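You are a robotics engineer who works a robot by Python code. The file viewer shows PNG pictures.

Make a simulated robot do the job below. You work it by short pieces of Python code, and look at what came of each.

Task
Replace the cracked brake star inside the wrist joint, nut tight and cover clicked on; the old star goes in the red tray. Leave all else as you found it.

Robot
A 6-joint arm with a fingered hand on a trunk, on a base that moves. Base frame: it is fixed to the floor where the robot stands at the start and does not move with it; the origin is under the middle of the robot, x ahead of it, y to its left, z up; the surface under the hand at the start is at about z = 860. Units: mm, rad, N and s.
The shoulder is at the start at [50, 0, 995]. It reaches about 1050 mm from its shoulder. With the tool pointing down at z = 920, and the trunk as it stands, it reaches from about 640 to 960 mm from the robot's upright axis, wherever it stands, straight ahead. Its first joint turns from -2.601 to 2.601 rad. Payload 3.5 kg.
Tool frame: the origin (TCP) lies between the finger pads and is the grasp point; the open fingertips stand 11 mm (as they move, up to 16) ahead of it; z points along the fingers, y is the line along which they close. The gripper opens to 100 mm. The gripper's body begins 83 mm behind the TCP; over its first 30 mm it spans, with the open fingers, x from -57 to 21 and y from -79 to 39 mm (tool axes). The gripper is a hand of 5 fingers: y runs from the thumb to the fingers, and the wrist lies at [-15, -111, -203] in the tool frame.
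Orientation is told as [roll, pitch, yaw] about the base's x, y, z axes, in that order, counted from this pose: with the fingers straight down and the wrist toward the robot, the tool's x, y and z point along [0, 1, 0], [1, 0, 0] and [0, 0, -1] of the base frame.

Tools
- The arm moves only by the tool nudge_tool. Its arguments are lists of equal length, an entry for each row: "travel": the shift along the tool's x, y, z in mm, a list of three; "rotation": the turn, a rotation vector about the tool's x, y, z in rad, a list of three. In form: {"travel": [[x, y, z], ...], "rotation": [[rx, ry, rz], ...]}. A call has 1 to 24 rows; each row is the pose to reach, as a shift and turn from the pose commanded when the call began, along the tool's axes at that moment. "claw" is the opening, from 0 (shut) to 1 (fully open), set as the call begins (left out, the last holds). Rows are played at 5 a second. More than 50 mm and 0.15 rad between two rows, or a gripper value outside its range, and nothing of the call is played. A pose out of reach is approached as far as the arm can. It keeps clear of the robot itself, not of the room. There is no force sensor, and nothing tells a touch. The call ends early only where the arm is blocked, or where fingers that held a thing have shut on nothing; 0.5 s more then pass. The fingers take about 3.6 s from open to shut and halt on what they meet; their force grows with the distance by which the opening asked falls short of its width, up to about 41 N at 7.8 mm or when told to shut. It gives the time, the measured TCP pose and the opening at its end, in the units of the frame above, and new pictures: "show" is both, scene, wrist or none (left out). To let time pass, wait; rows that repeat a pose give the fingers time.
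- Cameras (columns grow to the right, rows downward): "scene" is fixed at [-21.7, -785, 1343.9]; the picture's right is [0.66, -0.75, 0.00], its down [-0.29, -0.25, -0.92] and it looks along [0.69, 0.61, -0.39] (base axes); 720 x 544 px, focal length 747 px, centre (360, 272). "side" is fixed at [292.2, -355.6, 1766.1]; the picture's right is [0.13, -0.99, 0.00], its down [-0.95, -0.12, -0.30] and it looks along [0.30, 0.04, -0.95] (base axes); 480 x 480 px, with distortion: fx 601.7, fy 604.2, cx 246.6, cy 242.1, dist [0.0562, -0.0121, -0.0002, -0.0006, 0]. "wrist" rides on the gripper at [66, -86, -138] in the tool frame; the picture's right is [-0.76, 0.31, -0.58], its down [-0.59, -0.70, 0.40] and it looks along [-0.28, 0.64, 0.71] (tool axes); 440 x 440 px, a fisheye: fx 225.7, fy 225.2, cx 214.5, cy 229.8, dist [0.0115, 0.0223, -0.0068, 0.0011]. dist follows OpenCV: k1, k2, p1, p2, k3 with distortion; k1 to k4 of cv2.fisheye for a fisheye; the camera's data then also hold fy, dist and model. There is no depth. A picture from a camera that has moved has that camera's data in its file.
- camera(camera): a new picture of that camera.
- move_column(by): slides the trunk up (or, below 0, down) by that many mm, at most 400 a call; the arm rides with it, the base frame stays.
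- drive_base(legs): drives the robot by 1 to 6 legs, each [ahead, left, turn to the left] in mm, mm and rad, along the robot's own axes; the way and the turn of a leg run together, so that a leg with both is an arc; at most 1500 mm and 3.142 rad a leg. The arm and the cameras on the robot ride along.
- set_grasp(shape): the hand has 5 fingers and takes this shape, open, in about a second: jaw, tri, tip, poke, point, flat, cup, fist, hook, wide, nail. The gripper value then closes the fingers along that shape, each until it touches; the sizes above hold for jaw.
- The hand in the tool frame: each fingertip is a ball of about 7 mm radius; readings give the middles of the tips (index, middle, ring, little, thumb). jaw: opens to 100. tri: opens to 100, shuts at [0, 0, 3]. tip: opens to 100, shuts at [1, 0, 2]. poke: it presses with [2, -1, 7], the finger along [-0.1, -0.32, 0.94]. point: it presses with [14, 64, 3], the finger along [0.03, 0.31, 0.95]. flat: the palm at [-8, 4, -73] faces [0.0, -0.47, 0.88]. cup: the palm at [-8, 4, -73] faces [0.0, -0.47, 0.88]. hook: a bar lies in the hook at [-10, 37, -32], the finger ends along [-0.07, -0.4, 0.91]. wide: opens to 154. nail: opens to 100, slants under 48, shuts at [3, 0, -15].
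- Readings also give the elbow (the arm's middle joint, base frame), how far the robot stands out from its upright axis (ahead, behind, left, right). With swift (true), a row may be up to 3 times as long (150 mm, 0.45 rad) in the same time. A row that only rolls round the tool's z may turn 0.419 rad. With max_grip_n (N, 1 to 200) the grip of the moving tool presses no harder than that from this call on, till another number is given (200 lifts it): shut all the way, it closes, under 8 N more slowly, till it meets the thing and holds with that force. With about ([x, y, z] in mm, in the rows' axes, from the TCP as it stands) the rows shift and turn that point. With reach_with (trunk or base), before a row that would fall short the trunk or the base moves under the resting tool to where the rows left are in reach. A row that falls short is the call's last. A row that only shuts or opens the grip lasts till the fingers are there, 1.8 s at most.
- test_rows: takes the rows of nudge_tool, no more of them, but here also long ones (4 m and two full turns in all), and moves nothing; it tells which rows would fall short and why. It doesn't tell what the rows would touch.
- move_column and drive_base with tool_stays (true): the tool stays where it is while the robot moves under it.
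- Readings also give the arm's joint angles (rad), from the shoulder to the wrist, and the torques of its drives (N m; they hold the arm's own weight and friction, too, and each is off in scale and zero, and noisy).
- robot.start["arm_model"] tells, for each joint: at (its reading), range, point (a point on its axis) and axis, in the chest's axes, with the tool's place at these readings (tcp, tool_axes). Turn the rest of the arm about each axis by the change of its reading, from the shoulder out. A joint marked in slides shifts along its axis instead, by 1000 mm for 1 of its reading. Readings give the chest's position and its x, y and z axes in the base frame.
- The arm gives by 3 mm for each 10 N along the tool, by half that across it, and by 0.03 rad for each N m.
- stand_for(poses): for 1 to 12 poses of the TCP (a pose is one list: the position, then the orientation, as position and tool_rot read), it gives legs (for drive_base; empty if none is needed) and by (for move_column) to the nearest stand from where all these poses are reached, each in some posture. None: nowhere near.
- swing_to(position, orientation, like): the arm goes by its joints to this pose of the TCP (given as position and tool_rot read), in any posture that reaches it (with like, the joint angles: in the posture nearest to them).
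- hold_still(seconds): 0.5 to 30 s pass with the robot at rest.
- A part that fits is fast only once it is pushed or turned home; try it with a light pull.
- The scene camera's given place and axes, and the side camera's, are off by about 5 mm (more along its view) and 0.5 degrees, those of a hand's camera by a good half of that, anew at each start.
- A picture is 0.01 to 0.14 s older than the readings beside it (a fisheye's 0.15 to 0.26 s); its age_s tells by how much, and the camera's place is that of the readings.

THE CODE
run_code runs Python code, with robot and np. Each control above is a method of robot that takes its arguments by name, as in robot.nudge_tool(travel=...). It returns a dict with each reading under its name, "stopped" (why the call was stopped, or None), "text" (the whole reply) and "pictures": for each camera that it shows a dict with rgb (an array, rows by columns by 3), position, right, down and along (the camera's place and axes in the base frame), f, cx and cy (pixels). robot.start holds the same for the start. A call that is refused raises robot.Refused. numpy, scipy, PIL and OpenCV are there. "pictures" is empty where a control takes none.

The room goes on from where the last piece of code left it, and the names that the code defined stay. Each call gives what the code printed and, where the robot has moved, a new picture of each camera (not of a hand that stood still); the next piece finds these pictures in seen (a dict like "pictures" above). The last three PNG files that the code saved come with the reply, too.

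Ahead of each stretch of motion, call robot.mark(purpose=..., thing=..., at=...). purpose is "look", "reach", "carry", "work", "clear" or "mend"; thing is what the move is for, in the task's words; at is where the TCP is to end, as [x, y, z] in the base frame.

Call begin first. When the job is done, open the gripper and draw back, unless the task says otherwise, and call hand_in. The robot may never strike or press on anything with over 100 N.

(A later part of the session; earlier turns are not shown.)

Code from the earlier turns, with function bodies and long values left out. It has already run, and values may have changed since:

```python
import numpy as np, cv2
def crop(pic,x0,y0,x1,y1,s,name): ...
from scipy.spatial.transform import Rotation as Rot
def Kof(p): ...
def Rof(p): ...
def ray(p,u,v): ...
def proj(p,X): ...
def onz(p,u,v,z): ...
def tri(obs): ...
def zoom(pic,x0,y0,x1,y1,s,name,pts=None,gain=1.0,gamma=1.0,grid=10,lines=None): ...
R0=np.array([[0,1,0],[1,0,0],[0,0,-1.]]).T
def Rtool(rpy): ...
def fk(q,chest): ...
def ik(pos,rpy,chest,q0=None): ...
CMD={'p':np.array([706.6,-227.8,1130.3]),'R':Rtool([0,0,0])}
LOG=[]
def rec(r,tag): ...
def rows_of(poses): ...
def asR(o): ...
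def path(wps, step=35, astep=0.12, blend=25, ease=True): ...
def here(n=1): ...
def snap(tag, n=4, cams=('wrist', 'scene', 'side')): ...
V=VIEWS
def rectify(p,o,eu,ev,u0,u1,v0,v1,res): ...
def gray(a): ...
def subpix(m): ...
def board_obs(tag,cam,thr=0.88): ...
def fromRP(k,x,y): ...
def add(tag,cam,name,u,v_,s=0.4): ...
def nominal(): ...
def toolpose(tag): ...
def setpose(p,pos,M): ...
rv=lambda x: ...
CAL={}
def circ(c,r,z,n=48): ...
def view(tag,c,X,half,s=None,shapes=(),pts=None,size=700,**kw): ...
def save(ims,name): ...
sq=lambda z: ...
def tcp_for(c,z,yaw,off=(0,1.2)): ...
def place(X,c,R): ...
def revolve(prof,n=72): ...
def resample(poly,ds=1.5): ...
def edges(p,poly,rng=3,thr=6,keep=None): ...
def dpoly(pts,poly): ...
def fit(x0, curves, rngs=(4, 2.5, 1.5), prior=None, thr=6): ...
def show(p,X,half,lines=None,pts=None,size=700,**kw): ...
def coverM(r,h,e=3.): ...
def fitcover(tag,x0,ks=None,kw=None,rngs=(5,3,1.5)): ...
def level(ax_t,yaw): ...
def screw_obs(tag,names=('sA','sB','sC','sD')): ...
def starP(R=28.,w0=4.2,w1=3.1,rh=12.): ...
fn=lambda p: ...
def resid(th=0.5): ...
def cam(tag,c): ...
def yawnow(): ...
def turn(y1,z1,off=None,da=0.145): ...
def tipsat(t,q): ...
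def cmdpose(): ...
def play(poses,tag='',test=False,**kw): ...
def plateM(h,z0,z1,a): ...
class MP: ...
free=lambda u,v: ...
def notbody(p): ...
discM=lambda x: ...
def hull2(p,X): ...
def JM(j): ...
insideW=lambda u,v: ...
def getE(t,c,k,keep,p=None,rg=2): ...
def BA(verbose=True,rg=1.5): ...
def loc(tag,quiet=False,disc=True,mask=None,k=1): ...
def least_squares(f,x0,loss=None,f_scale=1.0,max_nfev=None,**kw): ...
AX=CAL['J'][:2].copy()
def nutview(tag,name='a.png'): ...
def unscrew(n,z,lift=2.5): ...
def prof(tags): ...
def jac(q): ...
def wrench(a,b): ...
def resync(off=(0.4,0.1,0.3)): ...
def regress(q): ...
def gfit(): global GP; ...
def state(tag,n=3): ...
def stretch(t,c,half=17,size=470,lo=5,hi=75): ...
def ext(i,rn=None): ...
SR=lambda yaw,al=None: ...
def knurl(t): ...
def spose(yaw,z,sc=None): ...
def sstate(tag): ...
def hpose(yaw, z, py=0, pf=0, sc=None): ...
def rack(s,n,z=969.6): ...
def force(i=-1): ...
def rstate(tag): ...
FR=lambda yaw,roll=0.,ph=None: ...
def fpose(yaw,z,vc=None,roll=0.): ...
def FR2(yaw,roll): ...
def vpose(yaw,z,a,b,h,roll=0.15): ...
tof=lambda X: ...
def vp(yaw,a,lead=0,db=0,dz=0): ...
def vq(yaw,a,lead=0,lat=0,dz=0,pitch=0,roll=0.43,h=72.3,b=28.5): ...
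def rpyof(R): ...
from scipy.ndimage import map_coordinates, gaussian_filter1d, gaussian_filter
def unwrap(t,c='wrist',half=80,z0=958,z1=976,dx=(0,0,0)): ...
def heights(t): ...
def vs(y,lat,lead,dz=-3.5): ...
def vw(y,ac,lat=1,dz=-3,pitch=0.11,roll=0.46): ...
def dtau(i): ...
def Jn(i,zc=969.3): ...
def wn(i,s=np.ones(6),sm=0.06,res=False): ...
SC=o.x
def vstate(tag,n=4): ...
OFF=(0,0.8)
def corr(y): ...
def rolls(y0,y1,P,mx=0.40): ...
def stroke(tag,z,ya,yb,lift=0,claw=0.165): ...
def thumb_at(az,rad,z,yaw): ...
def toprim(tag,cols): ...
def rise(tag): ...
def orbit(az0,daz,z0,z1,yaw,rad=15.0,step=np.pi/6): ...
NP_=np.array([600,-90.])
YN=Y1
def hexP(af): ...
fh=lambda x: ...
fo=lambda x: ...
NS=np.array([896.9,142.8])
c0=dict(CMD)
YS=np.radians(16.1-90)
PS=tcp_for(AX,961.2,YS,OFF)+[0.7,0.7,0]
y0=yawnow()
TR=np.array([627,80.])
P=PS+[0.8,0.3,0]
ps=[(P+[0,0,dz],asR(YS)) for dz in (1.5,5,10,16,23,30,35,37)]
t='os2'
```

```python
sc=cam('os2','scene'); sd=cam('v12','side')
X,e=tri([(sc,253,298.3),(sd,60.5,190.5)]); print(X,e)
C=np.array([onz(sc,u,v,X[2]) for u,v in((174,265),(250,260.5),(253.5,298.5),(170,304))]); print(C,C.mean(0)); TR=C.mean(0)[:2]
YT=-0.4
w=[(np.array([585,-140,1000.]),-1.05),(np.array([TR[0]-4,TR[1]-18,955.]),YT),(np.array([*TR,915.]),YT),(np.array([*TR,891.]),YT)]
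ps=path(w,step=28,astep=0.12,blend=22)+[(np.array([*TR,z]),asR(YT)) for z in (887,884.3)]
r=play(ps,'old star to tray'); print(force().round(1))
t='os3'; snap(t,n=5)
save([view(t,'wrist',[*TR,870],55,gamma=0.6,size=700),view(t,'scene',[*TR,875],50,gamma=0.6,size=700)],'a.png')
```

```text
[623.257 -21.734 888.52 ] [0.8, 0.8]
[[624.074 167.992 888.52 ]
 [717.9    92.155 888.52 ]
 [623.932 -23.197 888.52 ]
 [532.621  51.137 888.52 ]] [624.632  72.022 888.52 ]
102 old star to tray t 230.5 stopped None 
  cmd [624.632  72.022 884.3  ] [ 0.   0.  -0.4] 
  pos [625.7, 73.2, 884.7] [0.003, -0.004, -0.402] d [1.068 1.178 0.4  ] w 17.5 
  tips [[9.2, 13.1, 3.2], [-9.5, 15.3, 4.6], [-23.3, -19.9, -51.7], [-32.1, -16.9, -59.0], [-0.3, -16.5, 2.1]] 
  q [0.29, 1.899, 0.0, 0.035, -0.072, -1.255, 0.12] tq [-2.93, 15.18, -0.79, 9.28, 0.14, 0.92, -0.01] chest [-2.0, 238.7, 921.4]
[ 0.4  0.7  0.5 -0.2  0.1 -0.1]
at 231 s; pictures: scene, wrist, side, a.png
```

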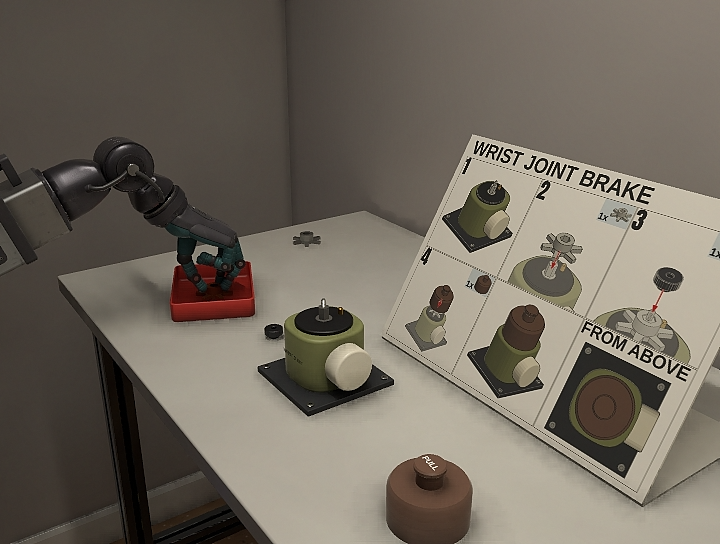

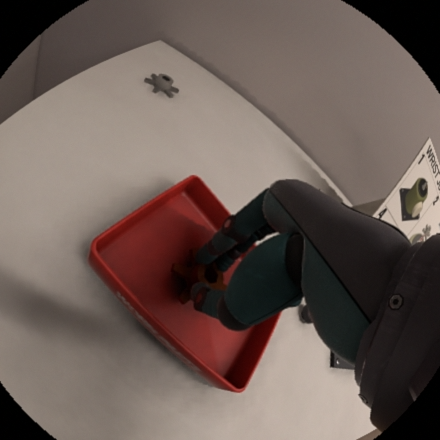

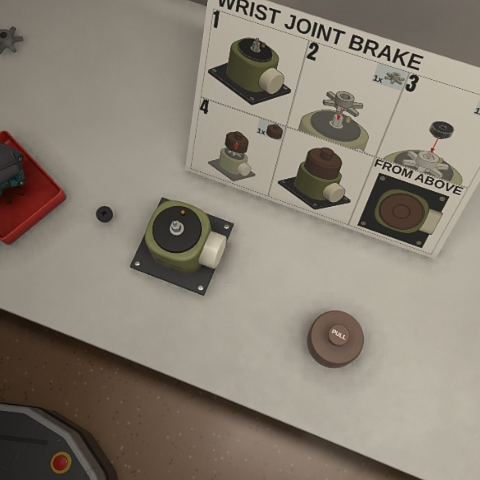

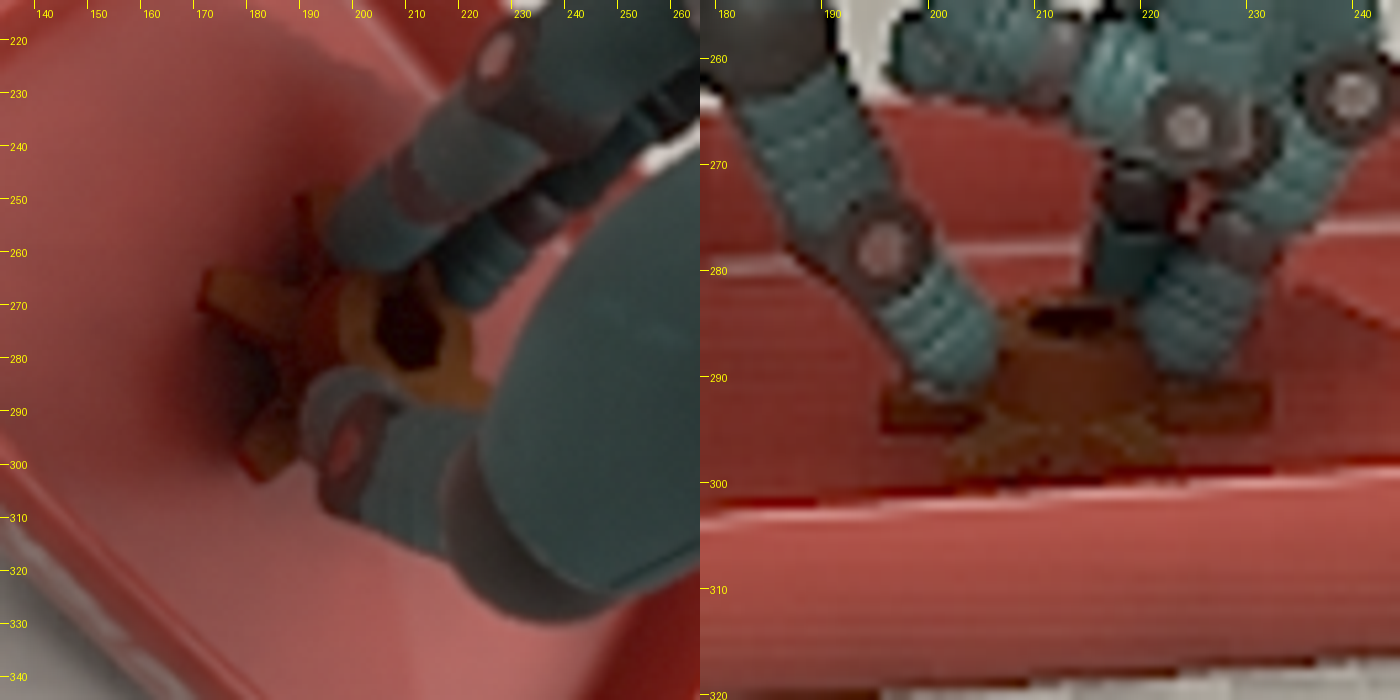

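```python
import cv2
def starparts(R=27.7,w0=4.9,w1=3.1,rh=12.,H=16.3,ha=5.):
    out=[revolve([(rh,0),(rh,H-0.3),(rh-0.3,H)],48)]; x0=np.sqrt(rh**2-w0**2)-0.5
    for k in range(6):
        out.append(np.array([(x,y,z) for z in(0,ha) for x,y in((x0,-w0),(R,-w1),(R,w1),(x0,w0))])@rv([0,0,k*np.pi/3]).T)
    return out
STAR=starparts()
def poseR(x): return rv([x[3],x[4],0])@rv([0,0,x[5]])
def hulls(c,parts,x): R=poseR(x); return [hull2(c,place(P,x[:3],R)) for P in parts]
def outline(H,s=10):
    A=np.vstack(H); o=A.min(0)-3; sz=((A.max(0)+3-o)*s).astype(int); m=np.zeros(sz[::-1],np.uint8)
    for h in H: cv2.fillPoly(m,[np.round((h-o)*s).astype(np.int32)],1)
    cs=max(cv2.findContours(m,cv2.RETR_EXTERNAL,cv2.CHAIN_APPROX_NONE)[0],key=len); q=cv2.approxPolyDP(cs,1.5,True)[:,0]/s+o
    return np.vstack([q,q[:1]])
def sdf(E,h):
    d=dpoly(E,h); ar=np.sum(h[:-1,0]*h[1:,1]-h[1:,0]*h[:-1,1]); return -d*np.sign(ar)
def notteal(c,grow=2):
    a=gaussian_filter(np.asarray(c['rgb'],float),(0.6,0.6,0)); m=(a[...,1]+a[...,2])/2>1.08*a[...,0]+1.5
    m=cv2.dilate(m.astype(np.uint8),np.ones((2*grow+1,2*grow+1),np.uint8)); H,W=m.shape
    return lambda u,v:1<u<W-2 and 1<v<H-2 and not m[int(round(v)),int(round(u))]
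def fitparts(cams,parts,x0,prior,inner=(),rngs=(3,2,1.3),thr=6,quiet=False):
    # cams: list of (camera, keep, use inner); inner: polylines in the part's frame
    x0=np.array(x0,float); x=x0.copy()
    for rg in rngs:
        E=[edges(c,outline(hulls(c,parts,x)),rg,thr,k) for c,k,_ in cams]
        I=[[edges(c,proj(c,place(P,x[:3],poseR(x))),rg,thr,k) for P in inner] if ui else [] for c,k,ui in cams]
        def f(y):
            r=[np.min([sdf(e,h) for h in hulls(c,parts,y)],0)/0.4 for e,(c,_,_) in zip(E,cams) if len(e)]
            r+=[dpoly(e,proj(c,place(P,y[:3],poseR(y))))/0.4 for ee,(c,_,_) in zip(I,cams) for e,P in zip(ee,inner)]
            return np.concatenate(r+[(y-x0)/np.array(prior)])
        s=least_squares(f,x,loss='cauchy',f_scale=rg/1.5,x_scale='jac'); x=s.x
    if not quiet: print('fit',x[:3].round(2),np.degrees(x[3:]).round(1),'n',[len(e) for e in E],[[len(e) for e in ee] for ee in I],'med %.2f'%(np.median(abs(s.fun))*0.4),'sd',(np.sqrt(np.diag(np.linalg.inv(s.jac.T@s.jac)))*[1,1,1,57,57,57]).round(2))
    return x,E,I
def showfit(cams,parts,x,E,inner=(),half=36,size=600,gamma=0.7,name='a.png'):
    ims=[]
    for (c,_,_),e in zip(cams,E):
        u,v_=proj(c,[x[:3]+[0,0,8]])[0]; h=int(half*c['f']/np.linalg.norm(x[:3]-c['position']))+1; x0,y0=int(u)-h,int(v_)-h
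        ims.append(zoom(c,x0,y0,x0+2*h,y0+2*h,size/(2*h),None,gamma=gamma,pts=e,lines=[outline(hulls(c,parts,x))]+[proj(c,place(P,x[:3],poseR(x))) for P in inner]).resize((size,size)))
    save(ims,name)
cams=[(cam('os3',c),notteal(cam('os3',c)),False) for c in('scene','side')]
xn,E,I=fitparts(cams,STAR,[*NS,860.3,0,0,np.radians(45)],[5,5,0.5,1e-3,1e-3,0.3]); showfit(cams,STAR,xn,E,name='b.png')
NS=xn[:2]; YP=xn[5]-np.radians(30); print(YP)
PN=tcp_for(NS,905,YP,OFF)
robot.mark(purpose='clear',thing='cracked brake star',at=[*TR,915])
ps=[(np.array([*TR,z]),asR(YT)) for z in (883.3,883.2,883.3,884,892)]
c0=dict(CMD); CMD['p']=ps[-1][0]; ps+=path([(np.array([TR[0]+4,TR[1],925.]),YT),(PN+[-25,-6,22],YP),(PN,YP)],step=32,astep=0.12,blend=20); CMD.update(c0)
robot.mark(purpose='reach',thing='new brake star',at=tcp_for(NS,877,YP,OFF).tolist())
r=play(ps+[ps[-1]]*2,'over new star',claw=0.42)
t='ns0'; snap(t,n=6)
BORE=[hexP(12.7)+[0,0,16.3]]
cams=[(cam(t,'wrist'),notteal(cam(t,'wrist')),True)]
xw,E,I=fitparts(cams,STAR,xn,[5,5,1,1e-3,1e-3,0.3],inner=BORE,rngs=(6,4,2.5,1.5)); showfit(cams,STAR,xw,E,inner=BORE,size=800,half=45)
```

```text
fit [896.21 141.84 860.09] [-0.   0.  45.2] n [61, 55] [[], []] med 0.12 sd [0.25 0.22 0.21 0.06 0.06 0.39]
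0.26575864254070525
103 over new star t 234.7 stopped None 
  cmd [895.439 141.63  905.   ] [0.    0.    0.266] 
  pos [894.3, 141.5, 903.3] [0.0, 0.0, 0.267] d [-1.139 -0.13  -1.7  ] w 41.0 
  tips [[8.1, 27.6, 4.7], [-9.0, 27.1, 4.0], [-23.3, -17.0, -40.9], [-32.9, -16.1, -48.6], [-0.3, -28.6, 3.4]] 
  q [0.192, 1.812, 0.0, 0.297, 0.284, -1.23, -0.468] tq [-2.79, 22.37, -0.64, 6.51, 0.58, 0.78, 0.0] chest [-1.6, 238.7, 921.4]
fit [895.83 141.62 860.8 ] [-0.   0.  45.1] n [103] [[31]] med 0.21 sd [0.27 0.12 0.47 0.06 0.06 0.15]
at 235 s; pictures: scene, wrist, side, b.png, a.png
```

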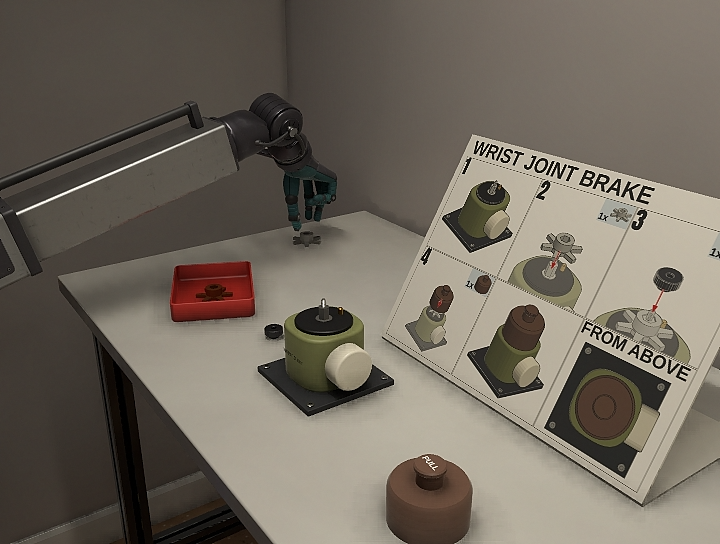

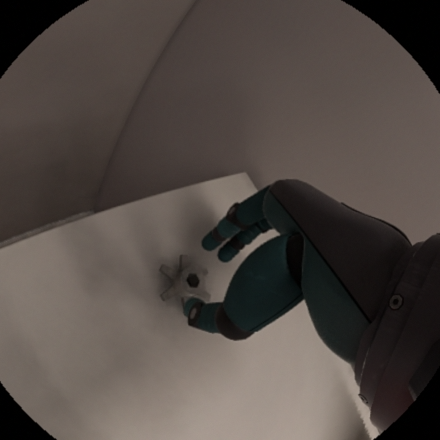

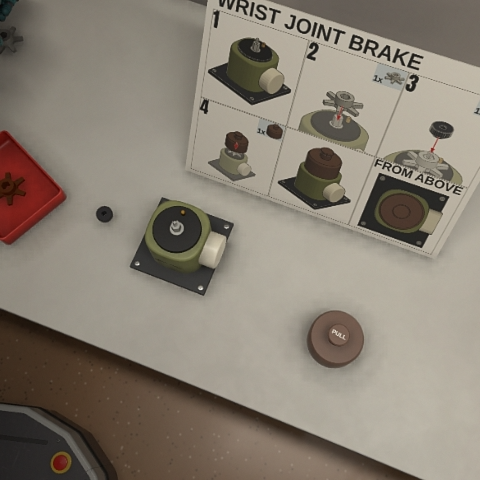

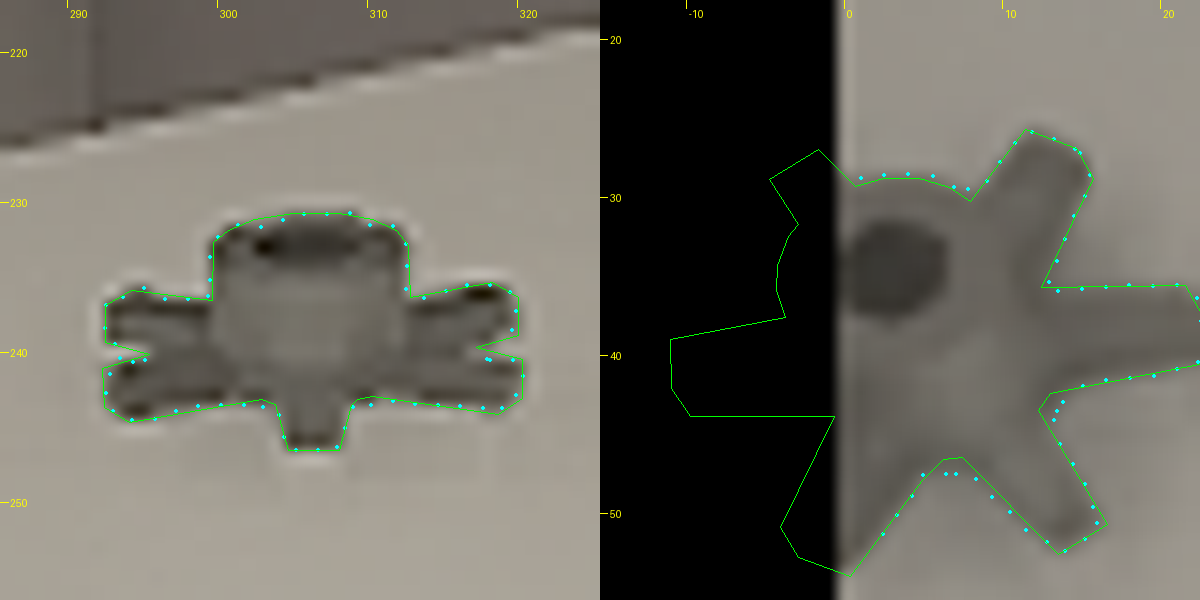

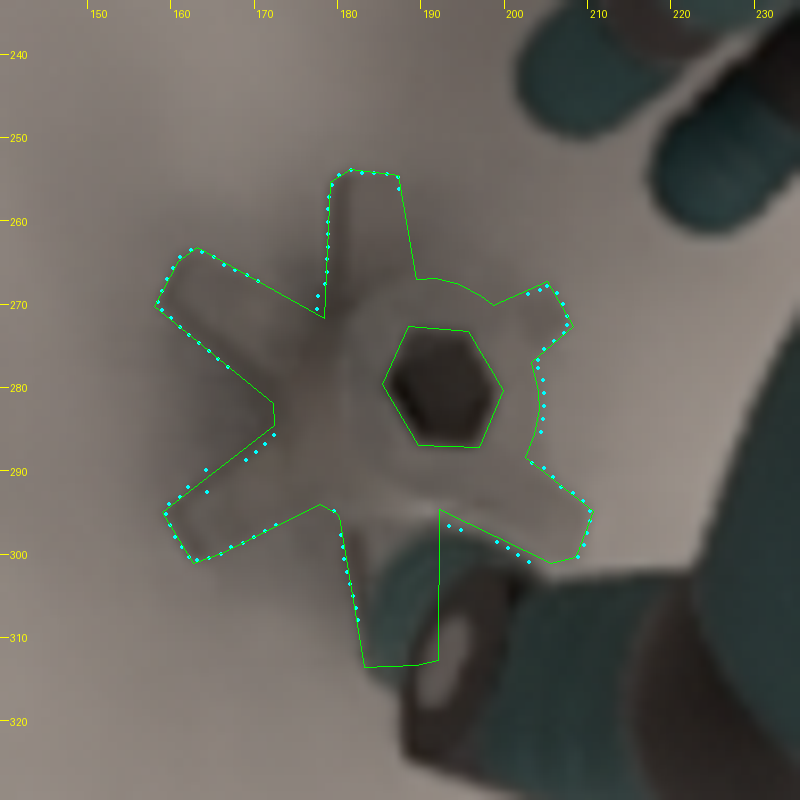

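```python
PG=tcp_for(xw[:2],877.2,YP,(0,0.5))+[0.9,0.1,0]
robot.mark(purpose='reach',thing='new brake star',at=PG.tolist())
r=play([(PG+[0,0,dz],asR(YP)) for dz in (21,12,5,1.3,0)],'at new star'); print(force().round(1))
r=play(here(1),'close',claw=0.155); print(force().round(1))
t='ns1'; snap(t,n=6)
def intool(t,x):
    p,R=CAL['T'][t] if t in CAL['T'] else toolpose(t); Rs=poseR(x); y=Rot.from_matrix(R@R0.T).as_euler('xyz')[2]
    print('in tool: bottom',(R.T@(x[:3]-p)).round(2),'axis deg',np.degrees(R.T@Rs[:,2])[:2].round(1),'yaw rel %.1f'%(np.degrees(x[5]-y)%60))
cams=[(cam(t,'wrist'),notteal(cam(t,'wrist')),True)]
x1,E,I=fitparts(cams,STAR,xw,[5,5,1,0.05,0.05,0.3],inner=BORE,rngs=(5,3,2,1.5),thr=4); intool(t,x1); showfit(cams,STAR,x1,E,inner=BORE,size=800,half=45,gamma=0.5)
```

```text
104 at new star t 235.9 stopped None 
  cmd [896.252 141.587 877.2  ] [0.    0.    0.266] 
  pos [896.3, 141.6, 877.1] [0.0, 0.0, 0.267] d [ 0.048  0.013 -0.1  ] w 41.0 
  tips [[8.1, 27.6, 4.7], [-9.0, 27.1, 4.0], [-23.3, -17.0, -40.9], [-32.9, -16.1, -48.6], [-0.3, -28.6, 3.4]] 
  q [0.192, 1.777, 0.0, 0.293, 0.288, -1.197, -0.48] tq [-2.31, 22.08, -0.77, 5.98, 0.53, 0.77, 0.01] chest [-1.6, 238.7, 921.4]
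[ 0.2 -0.2  0.1 -0.   0.  -0. ]
105 close t 238.1 stopped None 
  cmd [896.252 141.587 877.2  ] [0.    0.    0.266] 
  pos [896.6, 141.2, 875.9] [0.0, -0.002, 0.267] d [ 0.348 -0.387 -1.3  ] w 17.2 
  tips [[9.4, 15.9, 4.0], [-8.9, 12.6, 2.9], [-22.9, -18.3, -51.0], [-32.1, -16.6, -58.2], [-0.6, -16.0, 1.7]] 
  q [0.194, 1.777, 0.0, 0.293, 0.29, -1.197, -0.48] tq [-2.45, 22.14, -0.59, 5.02, 0.56, 0.6, -0.01] chest [-1.6, 238.7, 921.4]
[-0.7  0.1  0.2 -0.   0.  -0. ]
fit [895.82 143.79 861.48] [-0.2  1.4 37.5] n [87] [[27]] med 0.24 sd [0.32 0.11 0.45 0.43 0.45 0.27]
in tool: bottom [ 2.81  0.46 15.06] axis deg [-0.1  1.5] yaw rel 22.2
at 238 s; pictures: scene, wrist, side, a.png
```

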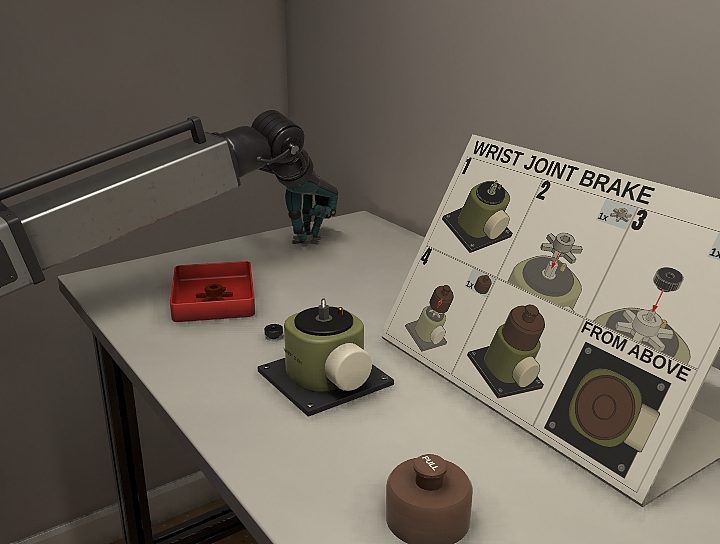

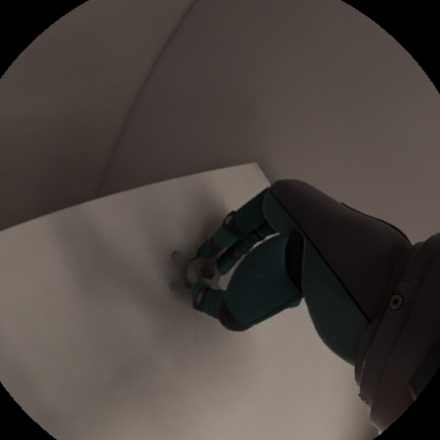

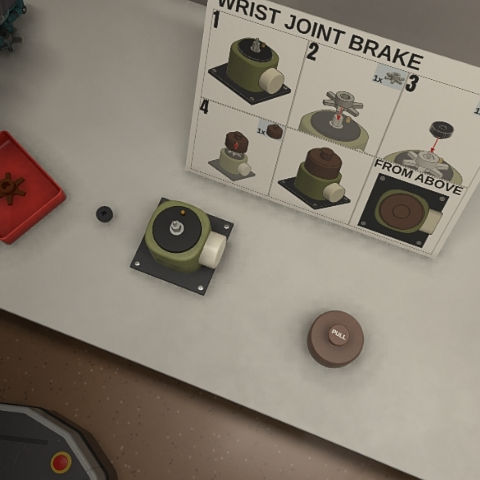

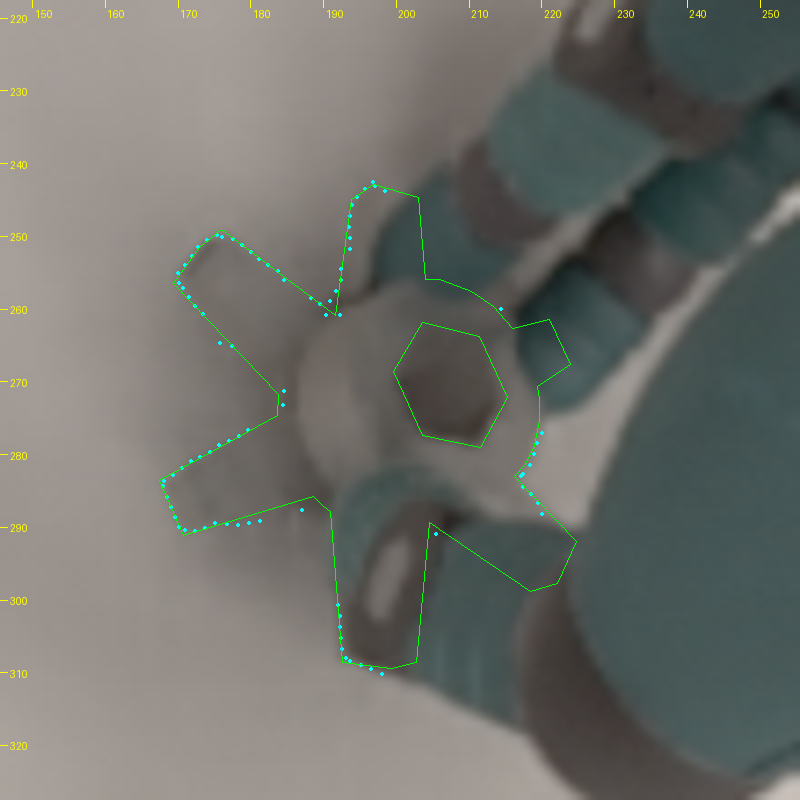

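```python
YS=np.radians(16.1-22.2-60); SO=(2.8,0.4); PS=tcp_for(AX,990,YS,SO)
robot.mark(purpose='carry',thing='new brake star',at=tcp_for(AX,959,YS,SO).tolist())
ps=[(CMD['p']+[0,0,dz],CMD['R']) for dz in (3,10)]
c0=dict(CMD); CMD['p']=ps[-1][0]; ps+=path([(PG+[-6,-6,55],YP-0.03),(PS+[22,24,25],YS),(PS,YS)],step=34,astep=0.12,blend=22); CMD.update(c0); print(len(ps))
r=play(ps+[ps[-1]]*2,'new star over shaft')
t='ns2'; snap(t,n=8); p,R=loc(t,disc=False)
xg=np.r_[p+R@[2.8,0.4,15.1],0,0,np.radians(16.1)]
cams=[(cam(t,'wrist'),notteal(cam(t,'wrist')),True),(cam(t,'scene'),notteal(cam(t,'scene'),1),False)]
x2,E,I=fitparts(cams,STAR,xg,[5,5,3,0.1,0.1,0.3],inner=BORE,rngs=(3,2,1.5),thr=5); intool(t,x2); showfit(cams,STAR,x2,E,inner=BORE,size=800,half=45,gamma=0.6)
```

```text
20
106 new star over shaft t 243.8 stopped None 
  cmd [ 563.426 -220.26   990.   ] [ 0.     0.    -1.154] 
  pos [563.6, -220.4, 990.2] [0.005, -0.003, -1.155] d [ 0.174 -0.14   0.2  ] w 15.0 
  tips [[9.4, 15.9, 4.0], [-8.9, 12.6, 2.9], [-23.6, -20.0, -54.8], [-31.9, -17.3, -63.1], [0.2, -15.2, 2.9]] 
  q [0.679, 2.009, 0.0, 0.162, -0.283, -1.422, 0.438] tq [-2.2, 18.15, -0.06, 12.23, -0.13, 0.85, 0.0] chest [-2.1, 238.1, 921.4]
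loc ns2 19 139 0 p [ 563.746 -220.852  990.84 ] -meas [ 0.319 -0.156  0.394] [ 0.634  0.159 -0.743] -cmd [ 0.32  -0.592  0.84 ] [-0.123 -5.142 -1.118]
fit [ 566.27 -220.52  973.57] [ 0.1 -0.1 12.6] n [84, 70] [[32], []] med 0.24 sd [0.07 0.09 0.07 0.31 0.28 0.17]
in tool: bottom [ 2.36  0.68 17.29] axis deg [0.2 0.2] yaw rel 18.7
at 244 s; pictures: scene, wrist, side, a.png
```

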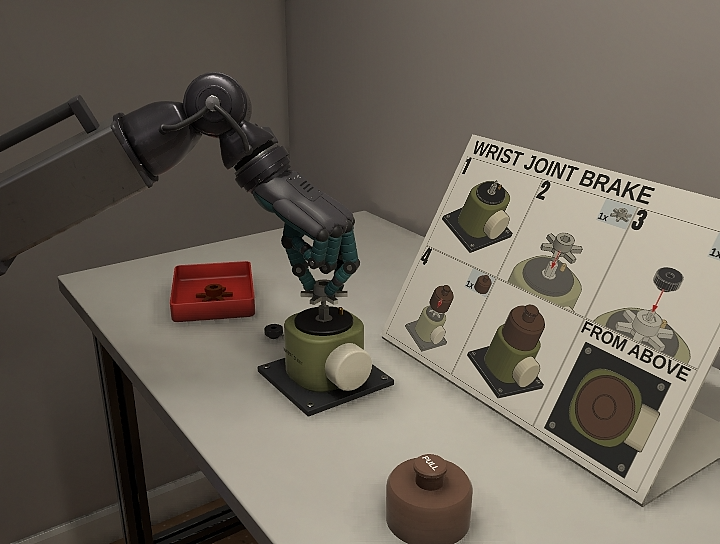

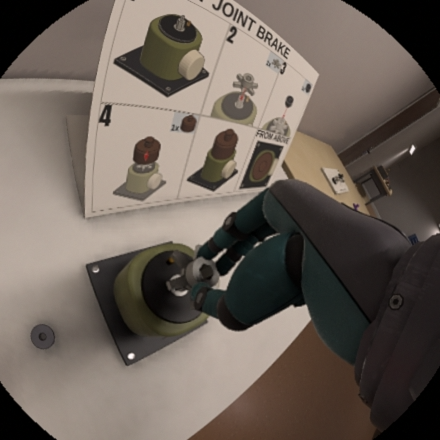

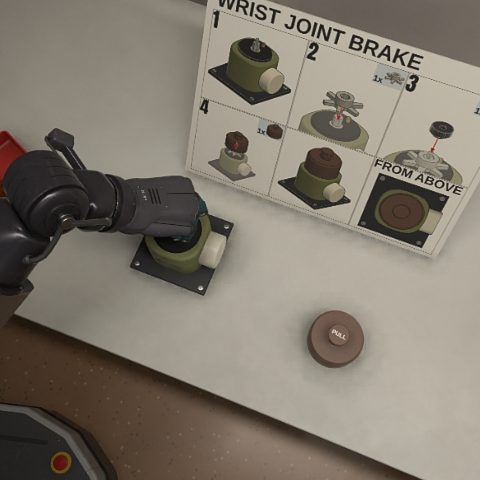

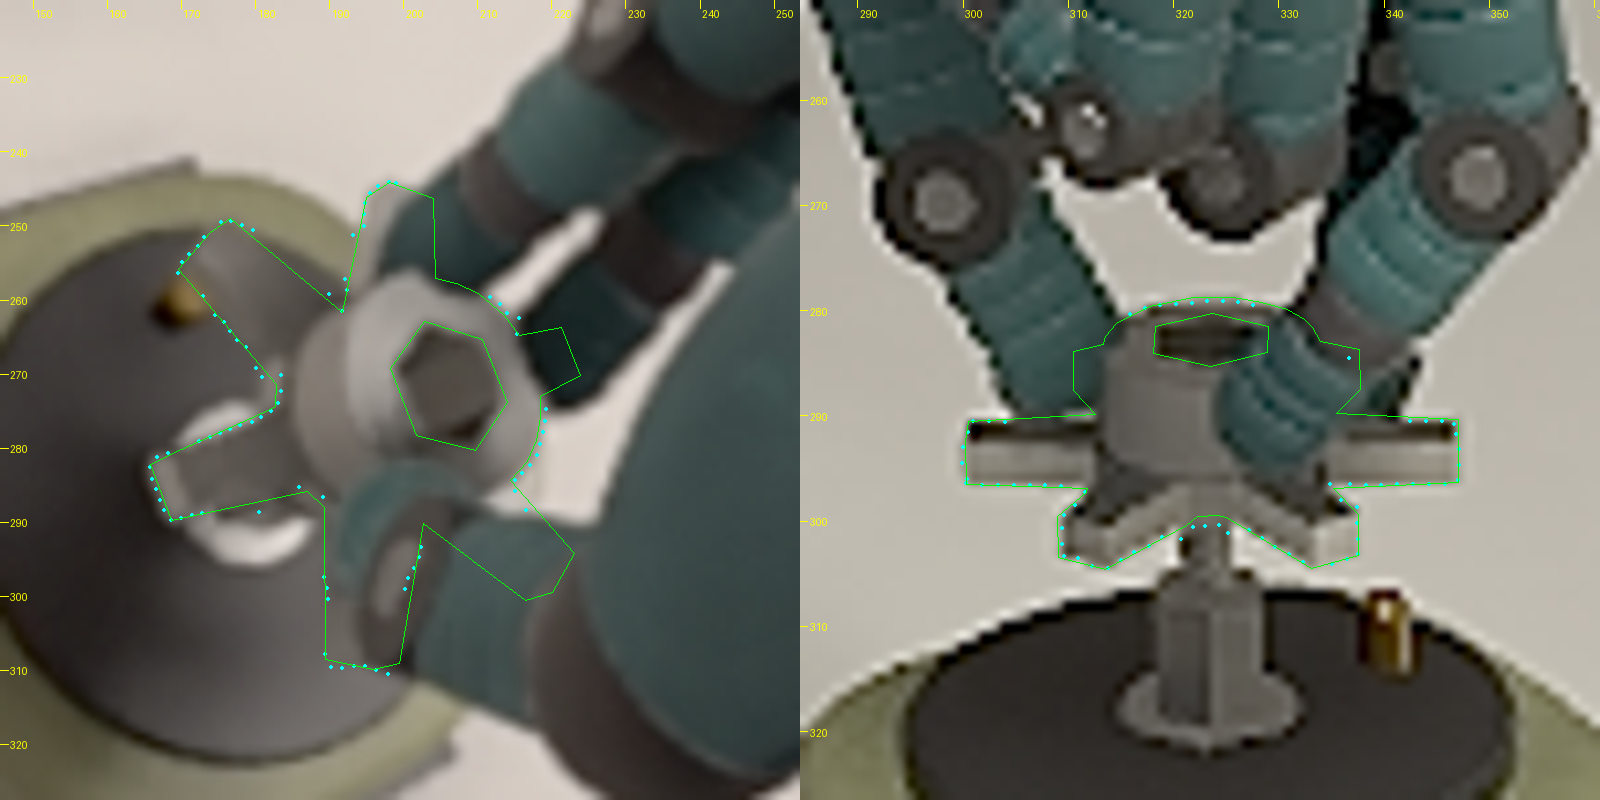

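```python
def fitstar(t,xg,show=True,disc=False,rngs=(3,2,1.5)):
    loc(t,disc=disc)
    cams=[(cam(t,'wrist'),notteal(cam(t,'wrist')),True),(cam(t,'scene'),notteal(cam(t,'scene'),1),False)]
    x,E,I=fitparts(cams,STAR,xg,[5,5,3,0.1,0.1,0.3],inner=BORE,rngs=rngs,thr=5); intool(t,x)
    if show: showfit(cams,STAR,x,E,inner=BORE,size=800,half=45,gamma=0.6)
    return x
xr=fitstar('os1',[*AX,943.5,0,0,np.radians(16.1)],show=False)
SHAFT=[np.vstack([hexP(12)[:-1],hexP(12)[:-1]+[0,0,15.5]]),revolve([(2.8,15),(2.8,24),(2,25)],24),revolve([(10,-0.4),(10,0)],48)]
cams=[(cam('ns0',c),None,False) for c in('scene','side')]
xs,E,I=fitparts(cams,SHAFT,[*AX,943.3,0,0,np.radians(16.1)],[3,3,3,1e-3,1e-3,0.1],rngs=(2,1.3)); showfit(cams,SHAFT,xs,E,half=22,name='b.png')
```

```text
loc os1 14 148 0 p [ 566.954 -217.437  961.205] -meas [-0.624  0.45   0.228] [-0.056 -0.702 -2.717] -cmd [0.328 0.585 0.005] [-0.507 -3.432 -1.269]
fit [ 566.14 -219.31  944.35] [ 0.4 -0.6 20.1] n [67, 64] [[27], []] med 0.25 sd [0.08 0.1  0.08 0.32 0.3  0.18]
in tool: bottom [-1.35  1.55 16.85] axis deg [-0.5  0.3] yaw rel 34.1
fit [ 566.14 -219.51  944.21] [-0.  -0.  15.7] n [40, 31] [[], []] med 0.12 sd [0.17 0.16 0.2  0.06 0.06 2.16]
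at 244 s; pictures: b.png
```

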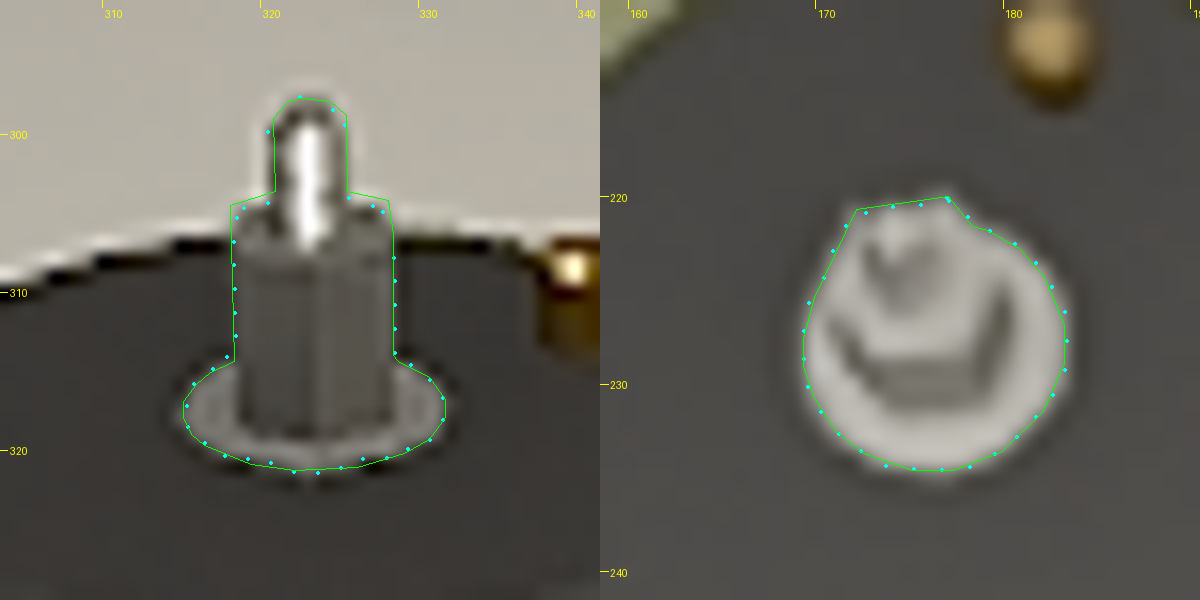

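```python
def aim(x,z,ang=np.radians(16.1),tgt=None,tilt=False):
    # commanded pose that takes the held part from its measured pose x to the axis at height z
    tgt=np.array([566.14,-219.4]) if tgt is None else tgt
    D=rv([0,0,0 if ang is None else ang-x[5]])@(rv([-x[3],-x[4],0]) if tilt else np.eye(3))
    return np.array([*tgt,z])+D@(CMD['p']-x[:3]),D@CMD['R']
P,R=aim(x2,961.6)
r=play([(P+[0,0,dz],R) for dz in (8.5,3.5,0.7,0,0)],'new star on stud')
x3=fitstar('ns3' if snap('ns3',n=8) else '',[*AX,961.6,0,0,np.radians(16.1)])
```

```text
107 new star on stud t 245.3 stopped None 
  cmd [ 563.29  -219.314  978.033] [ 0.     0.    -1.092] 
  pos [563.8, -220.1, 977.7] [0.007, -0.001, -1.091] d [ 0.51  -0.786 -0.333] w 16.2 
  tips [[9.4, 15.9, 4.0], [-8.9, 12.6, 2.9], [-23.1, -17.9, -51.0], [-32.7, -17.0, -57.9], [-0.2, -16.2, 3.2]] 
  q [0.689, 1.99, 0.0, 0.155, -0.241, -1.388, 0.379] tq [-2.58, 17.81, -0.57, 11.81, -0.09, 0.84, 0.02] chest [-2.1, 238.1, 921.4]
loc ns3 18 146 0 p [ 563.827 -219.783  977.104] -meas [-0.033  0.235 -0.36 ] [-0.94   0.454 -1.357] -cmd [ 0.537 -0.469 -0.929] [ 0.859 -5.993  0.323]
fit [ 566.94 -218.38  959.37] [ 0.6 -1.3 15.9] n [102, 68] [[32], []] med 0.22 sd [0.06 0.08 0.07 0.3  0.26 0.15]
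in tool: bottom [ 3.31  0.15 17.76] axis deg [-1.1  0. ] yaw rel 18.5
at 245 s; pictures: scene, wrist, side, a.png
```

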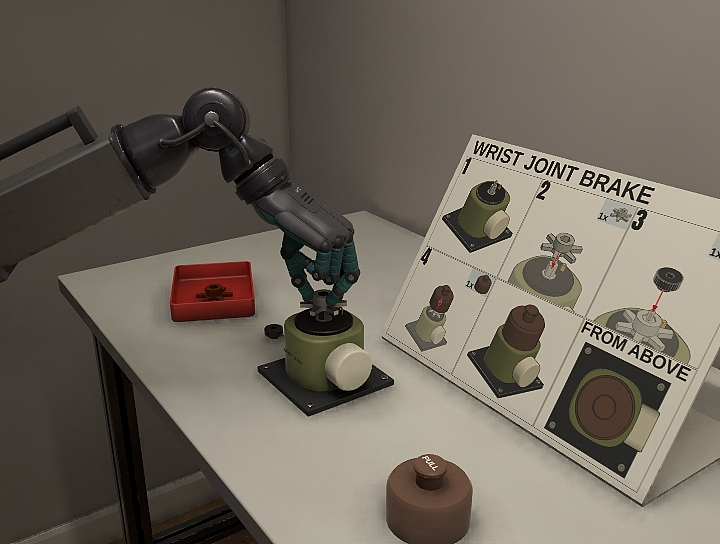

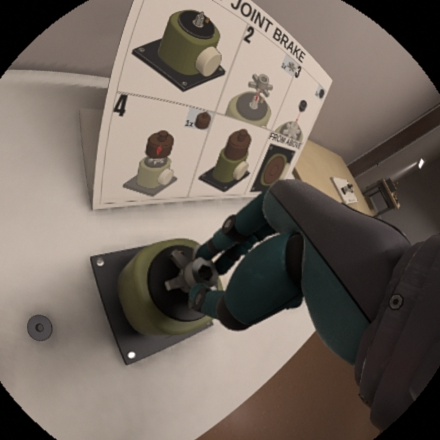

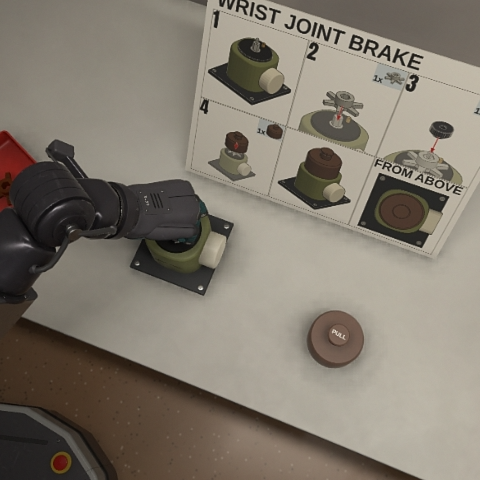

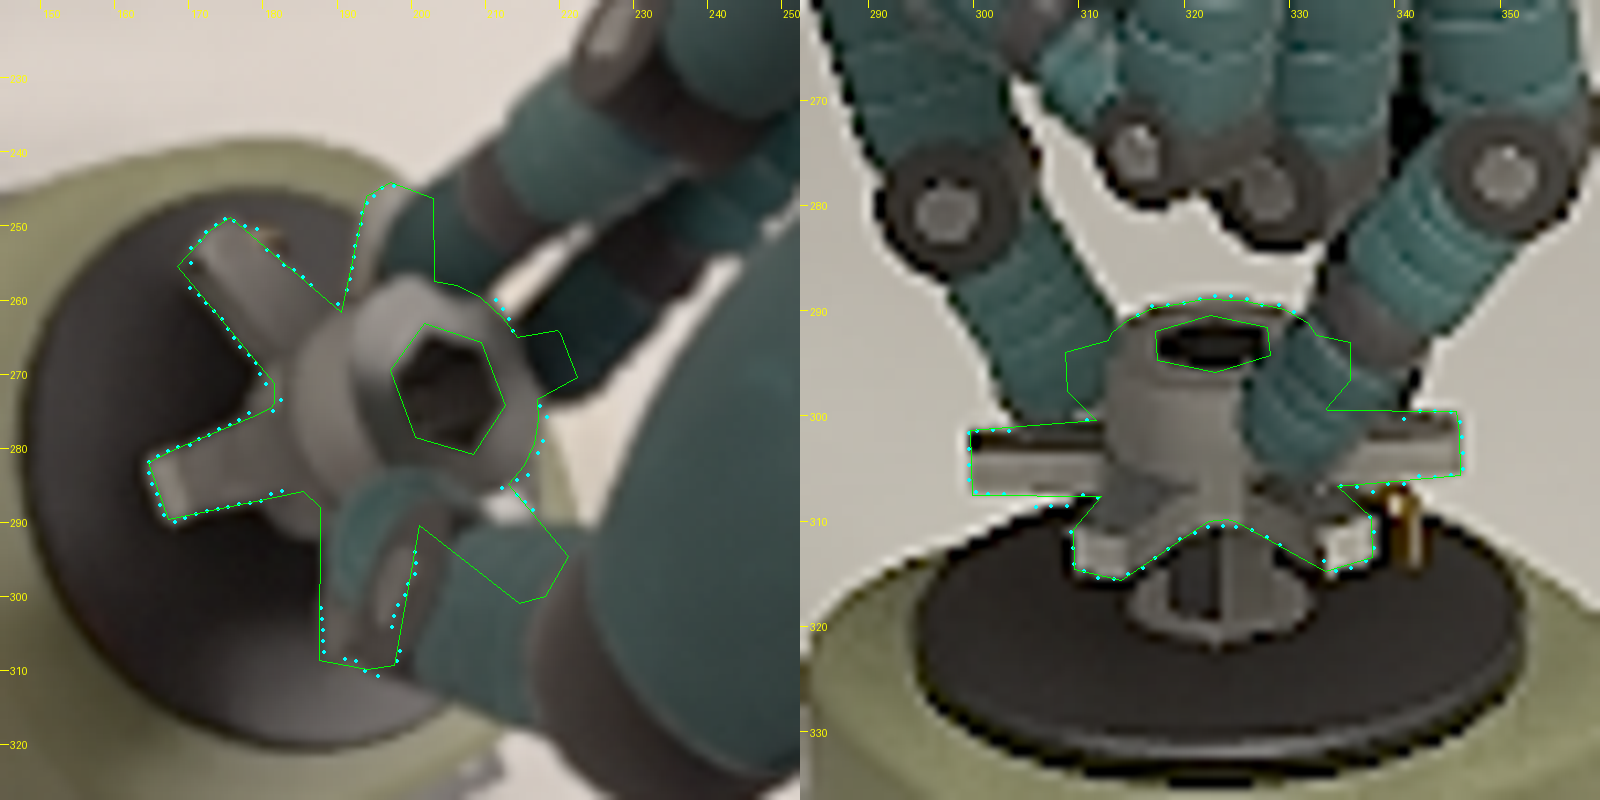

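```python
P=CMD['p']+[-0.65,-0.8,0]; R=CMD['R']
r=play([(P+[0,0,dz],R) for dz in (0,-1,-3,-5,-5)],'new star enter'); print(wn(len(LOG)-1,SC).round(2))
x4=fitstar('ns4' if snap('ns4',n=8) else '',[*AX,955.5,0,0,np.radians(16.1)],rngs=(4,3,2,1.5))
```

```text
108 new star enter t 246.8 stopped None 
  cmd [ 562.64  -220.114  973.033] [ 0.     0.    -1.092] 
  pos [562.6, -220.6, 973.9] [0.007, -0.003, -1.091] d [-0.04  -0.486  0.867] w 15.7 
  tips [[9.4, 15.9, 4.0], [-9.4, 14.9, 3.1], [-23.0, -19.3, -51.1], [-32.1, -16.8, -59.0], [-0.2, -16.2, 3.2]] 
  q [0.689, 1.984, 0.0, 0.152, -0.241, -1.381, 0.379] tq [-2.78, 17.16, -0.77, 9.67, 0.0, 0.54, 0.01] chest [-2.1, 238.0, 921.4]
[-0.61  1.1  -0.18 -0.01  0.01 -0.07]
loc ns4 19 147 0 p [ 562.59  -219.769  973.081] -meas [ 0.27   0.466 -0.452] [-0.467  0.464 -1.12 ] -cmd [-0.05   0.345  0.048] [ 0.296 -6.728  0.244]
fit [ 566.08 -219.27  955.23] [-1.4 -1.2 16.1] n [95, 71] [[32], []] med 0.24 sd [0.06 0.08 0.07 0.3  0.27 0.15]
in tool: bottom [ 3.21  1.12 17.88] axis deg [-0.1 -1.6] yaw rel 18.6
at 247 s; pictures: scene, wrist, side, a.png
```

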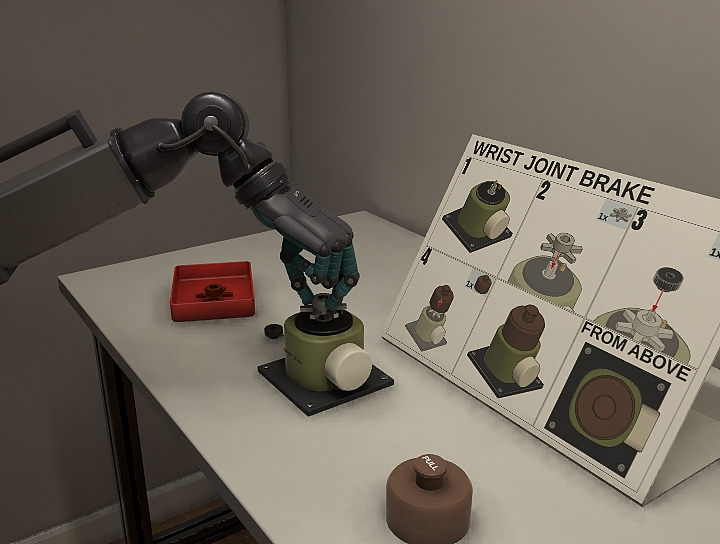

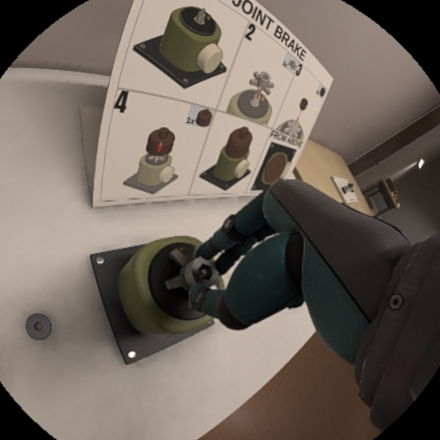

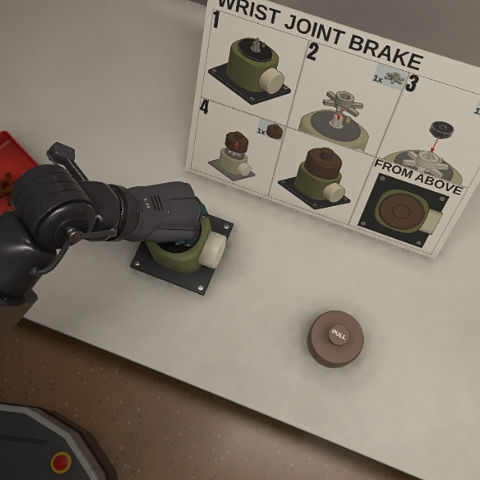

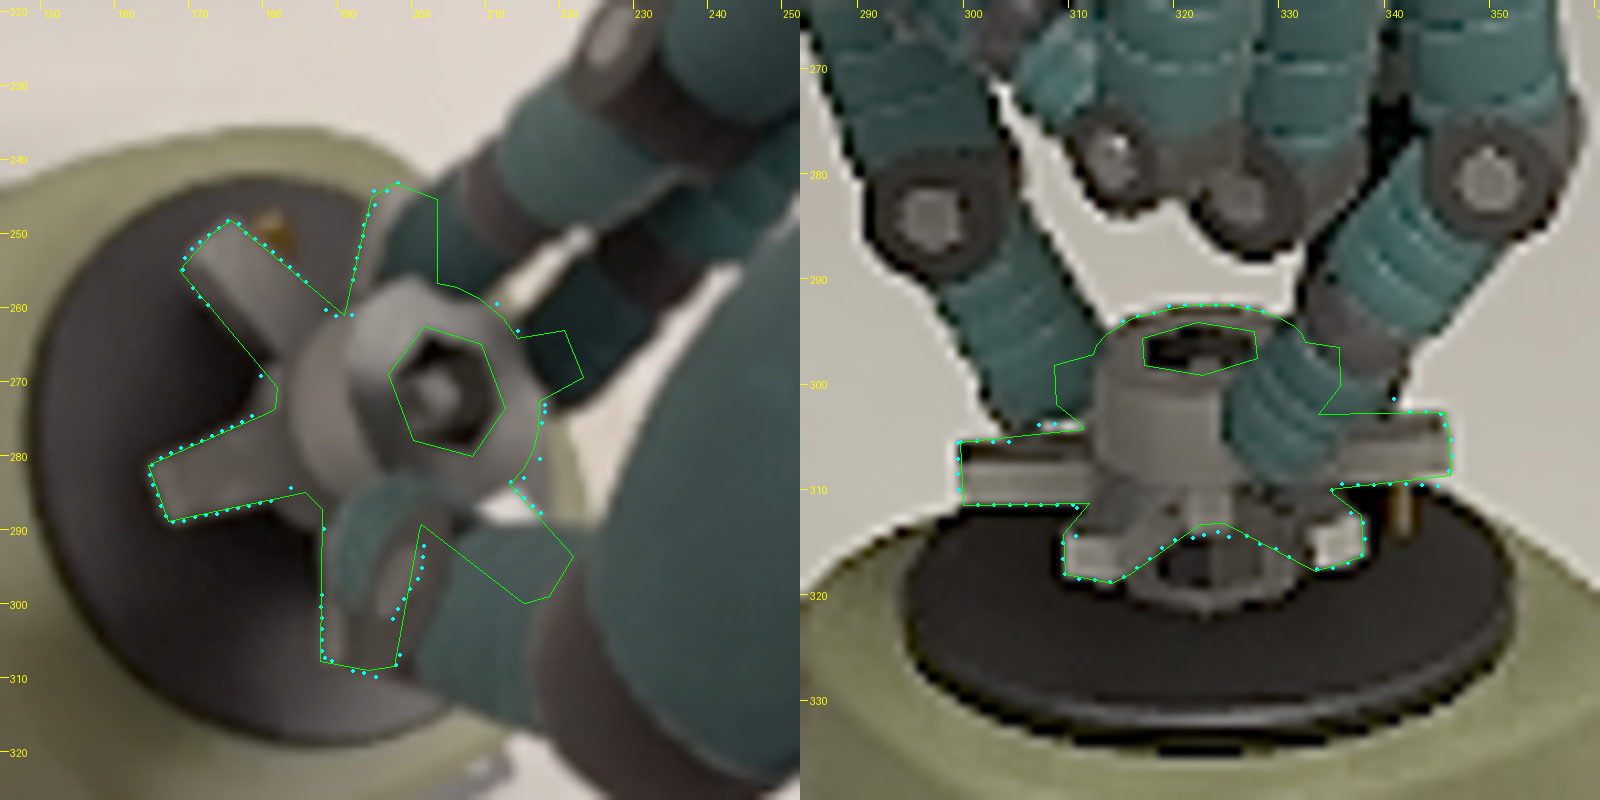

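```python
P=CMD['p']+[0.3,-0.45,0]; R=CMD['R']
robot.mark(purpose='work',thing='new brake star',at=(P+[0,0,-14]).tolist())
r=play([(P+[0,0,dz],R) for dz in (-2.5,-6,-9.5,-12,-14,-14.5)],'new star home'); print(wn(len(LOG)-1,SC).round(2))
x5=fitstar('ns5' if snap('ns5',n=8) else '',[*AX,944.5,0,0,np.radians(16.1)],rngs=(4,3,2,1.5))
NUT=[revolve([(11.4,4.7),(12,5.3),(12,13.0),(11.4,13.6)],48),revolve([(7.5,0),(7.5,5)],32)]; HOLE=[circ((0,0),3.3,13.6,24)]
cams=[(cam('ns0',c),(lambda u,v:u<282.5),False) for c in('scene','side')]
xN,E,I=fitparts(cams,NUT,[598,-91,860.3,0,0,0],[4,4,1,1e-3,1e-3,1e-3]); showfit(cams,NUT,xN,E,half=22,name='b.png')
```

```text
109 new star home t 248.5 stopped None 
  cmd [ 562.94  -220.564  958.533] [ 0.     0.    -1.092] 
  pos [562.1, -219.2, 961.4] [0.006, -0.002, -1.091] d [-0.84   1.364  2.867] w 17.3 
  tips [[9.4, 15.9, 4.0], [-8.5, 12.8, 3.3], [-22.6, -17.7, -50.9], [-32.1, -16.8, -59.0], [-0.2, -16.2, 3.2]] 
  q [0.691, 1.965, 0.0, 0.148, -0.241, -1.363, 0.382] tq [-2.73, 12.61, -0.65, 8.04, 0.18, -0.03, -0.07] chest [-2.5, 238.4, 921.5]
[ 0.02  0.44 -6.75 -0.    0.01 -0.03]
loc ns5 20 153 0 p [ 562.432 -220.148  961.085] -meas [ 0.403 -0.521 -0.452] [-0.587 -0.311 -1.348] -cmd [-0.508  0.416  2.552] [ 0.211 -6.399 -0.185]
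fit [ 565.91 -219.81  944.15] [-0.6 -0.4 14.5] n [86, 64] [[21], []] med 0.15 sd [0.06 0.09 0.07 0.33 0.29 0.16]
in tool: bottom [ 3.15  1.25 16.96] axis deg [ 0.2 -0.5] yaw rel 17.1
fit [599.53 -90.28 860.49] [ 0. -0.  0.] n [36, 34] [[], []] med 0.22 sd [0.21 0.23 0.23 0.06 0.06 0.06]
at 248 s; pictures: scene, wrist, side, a.png, b.png
```

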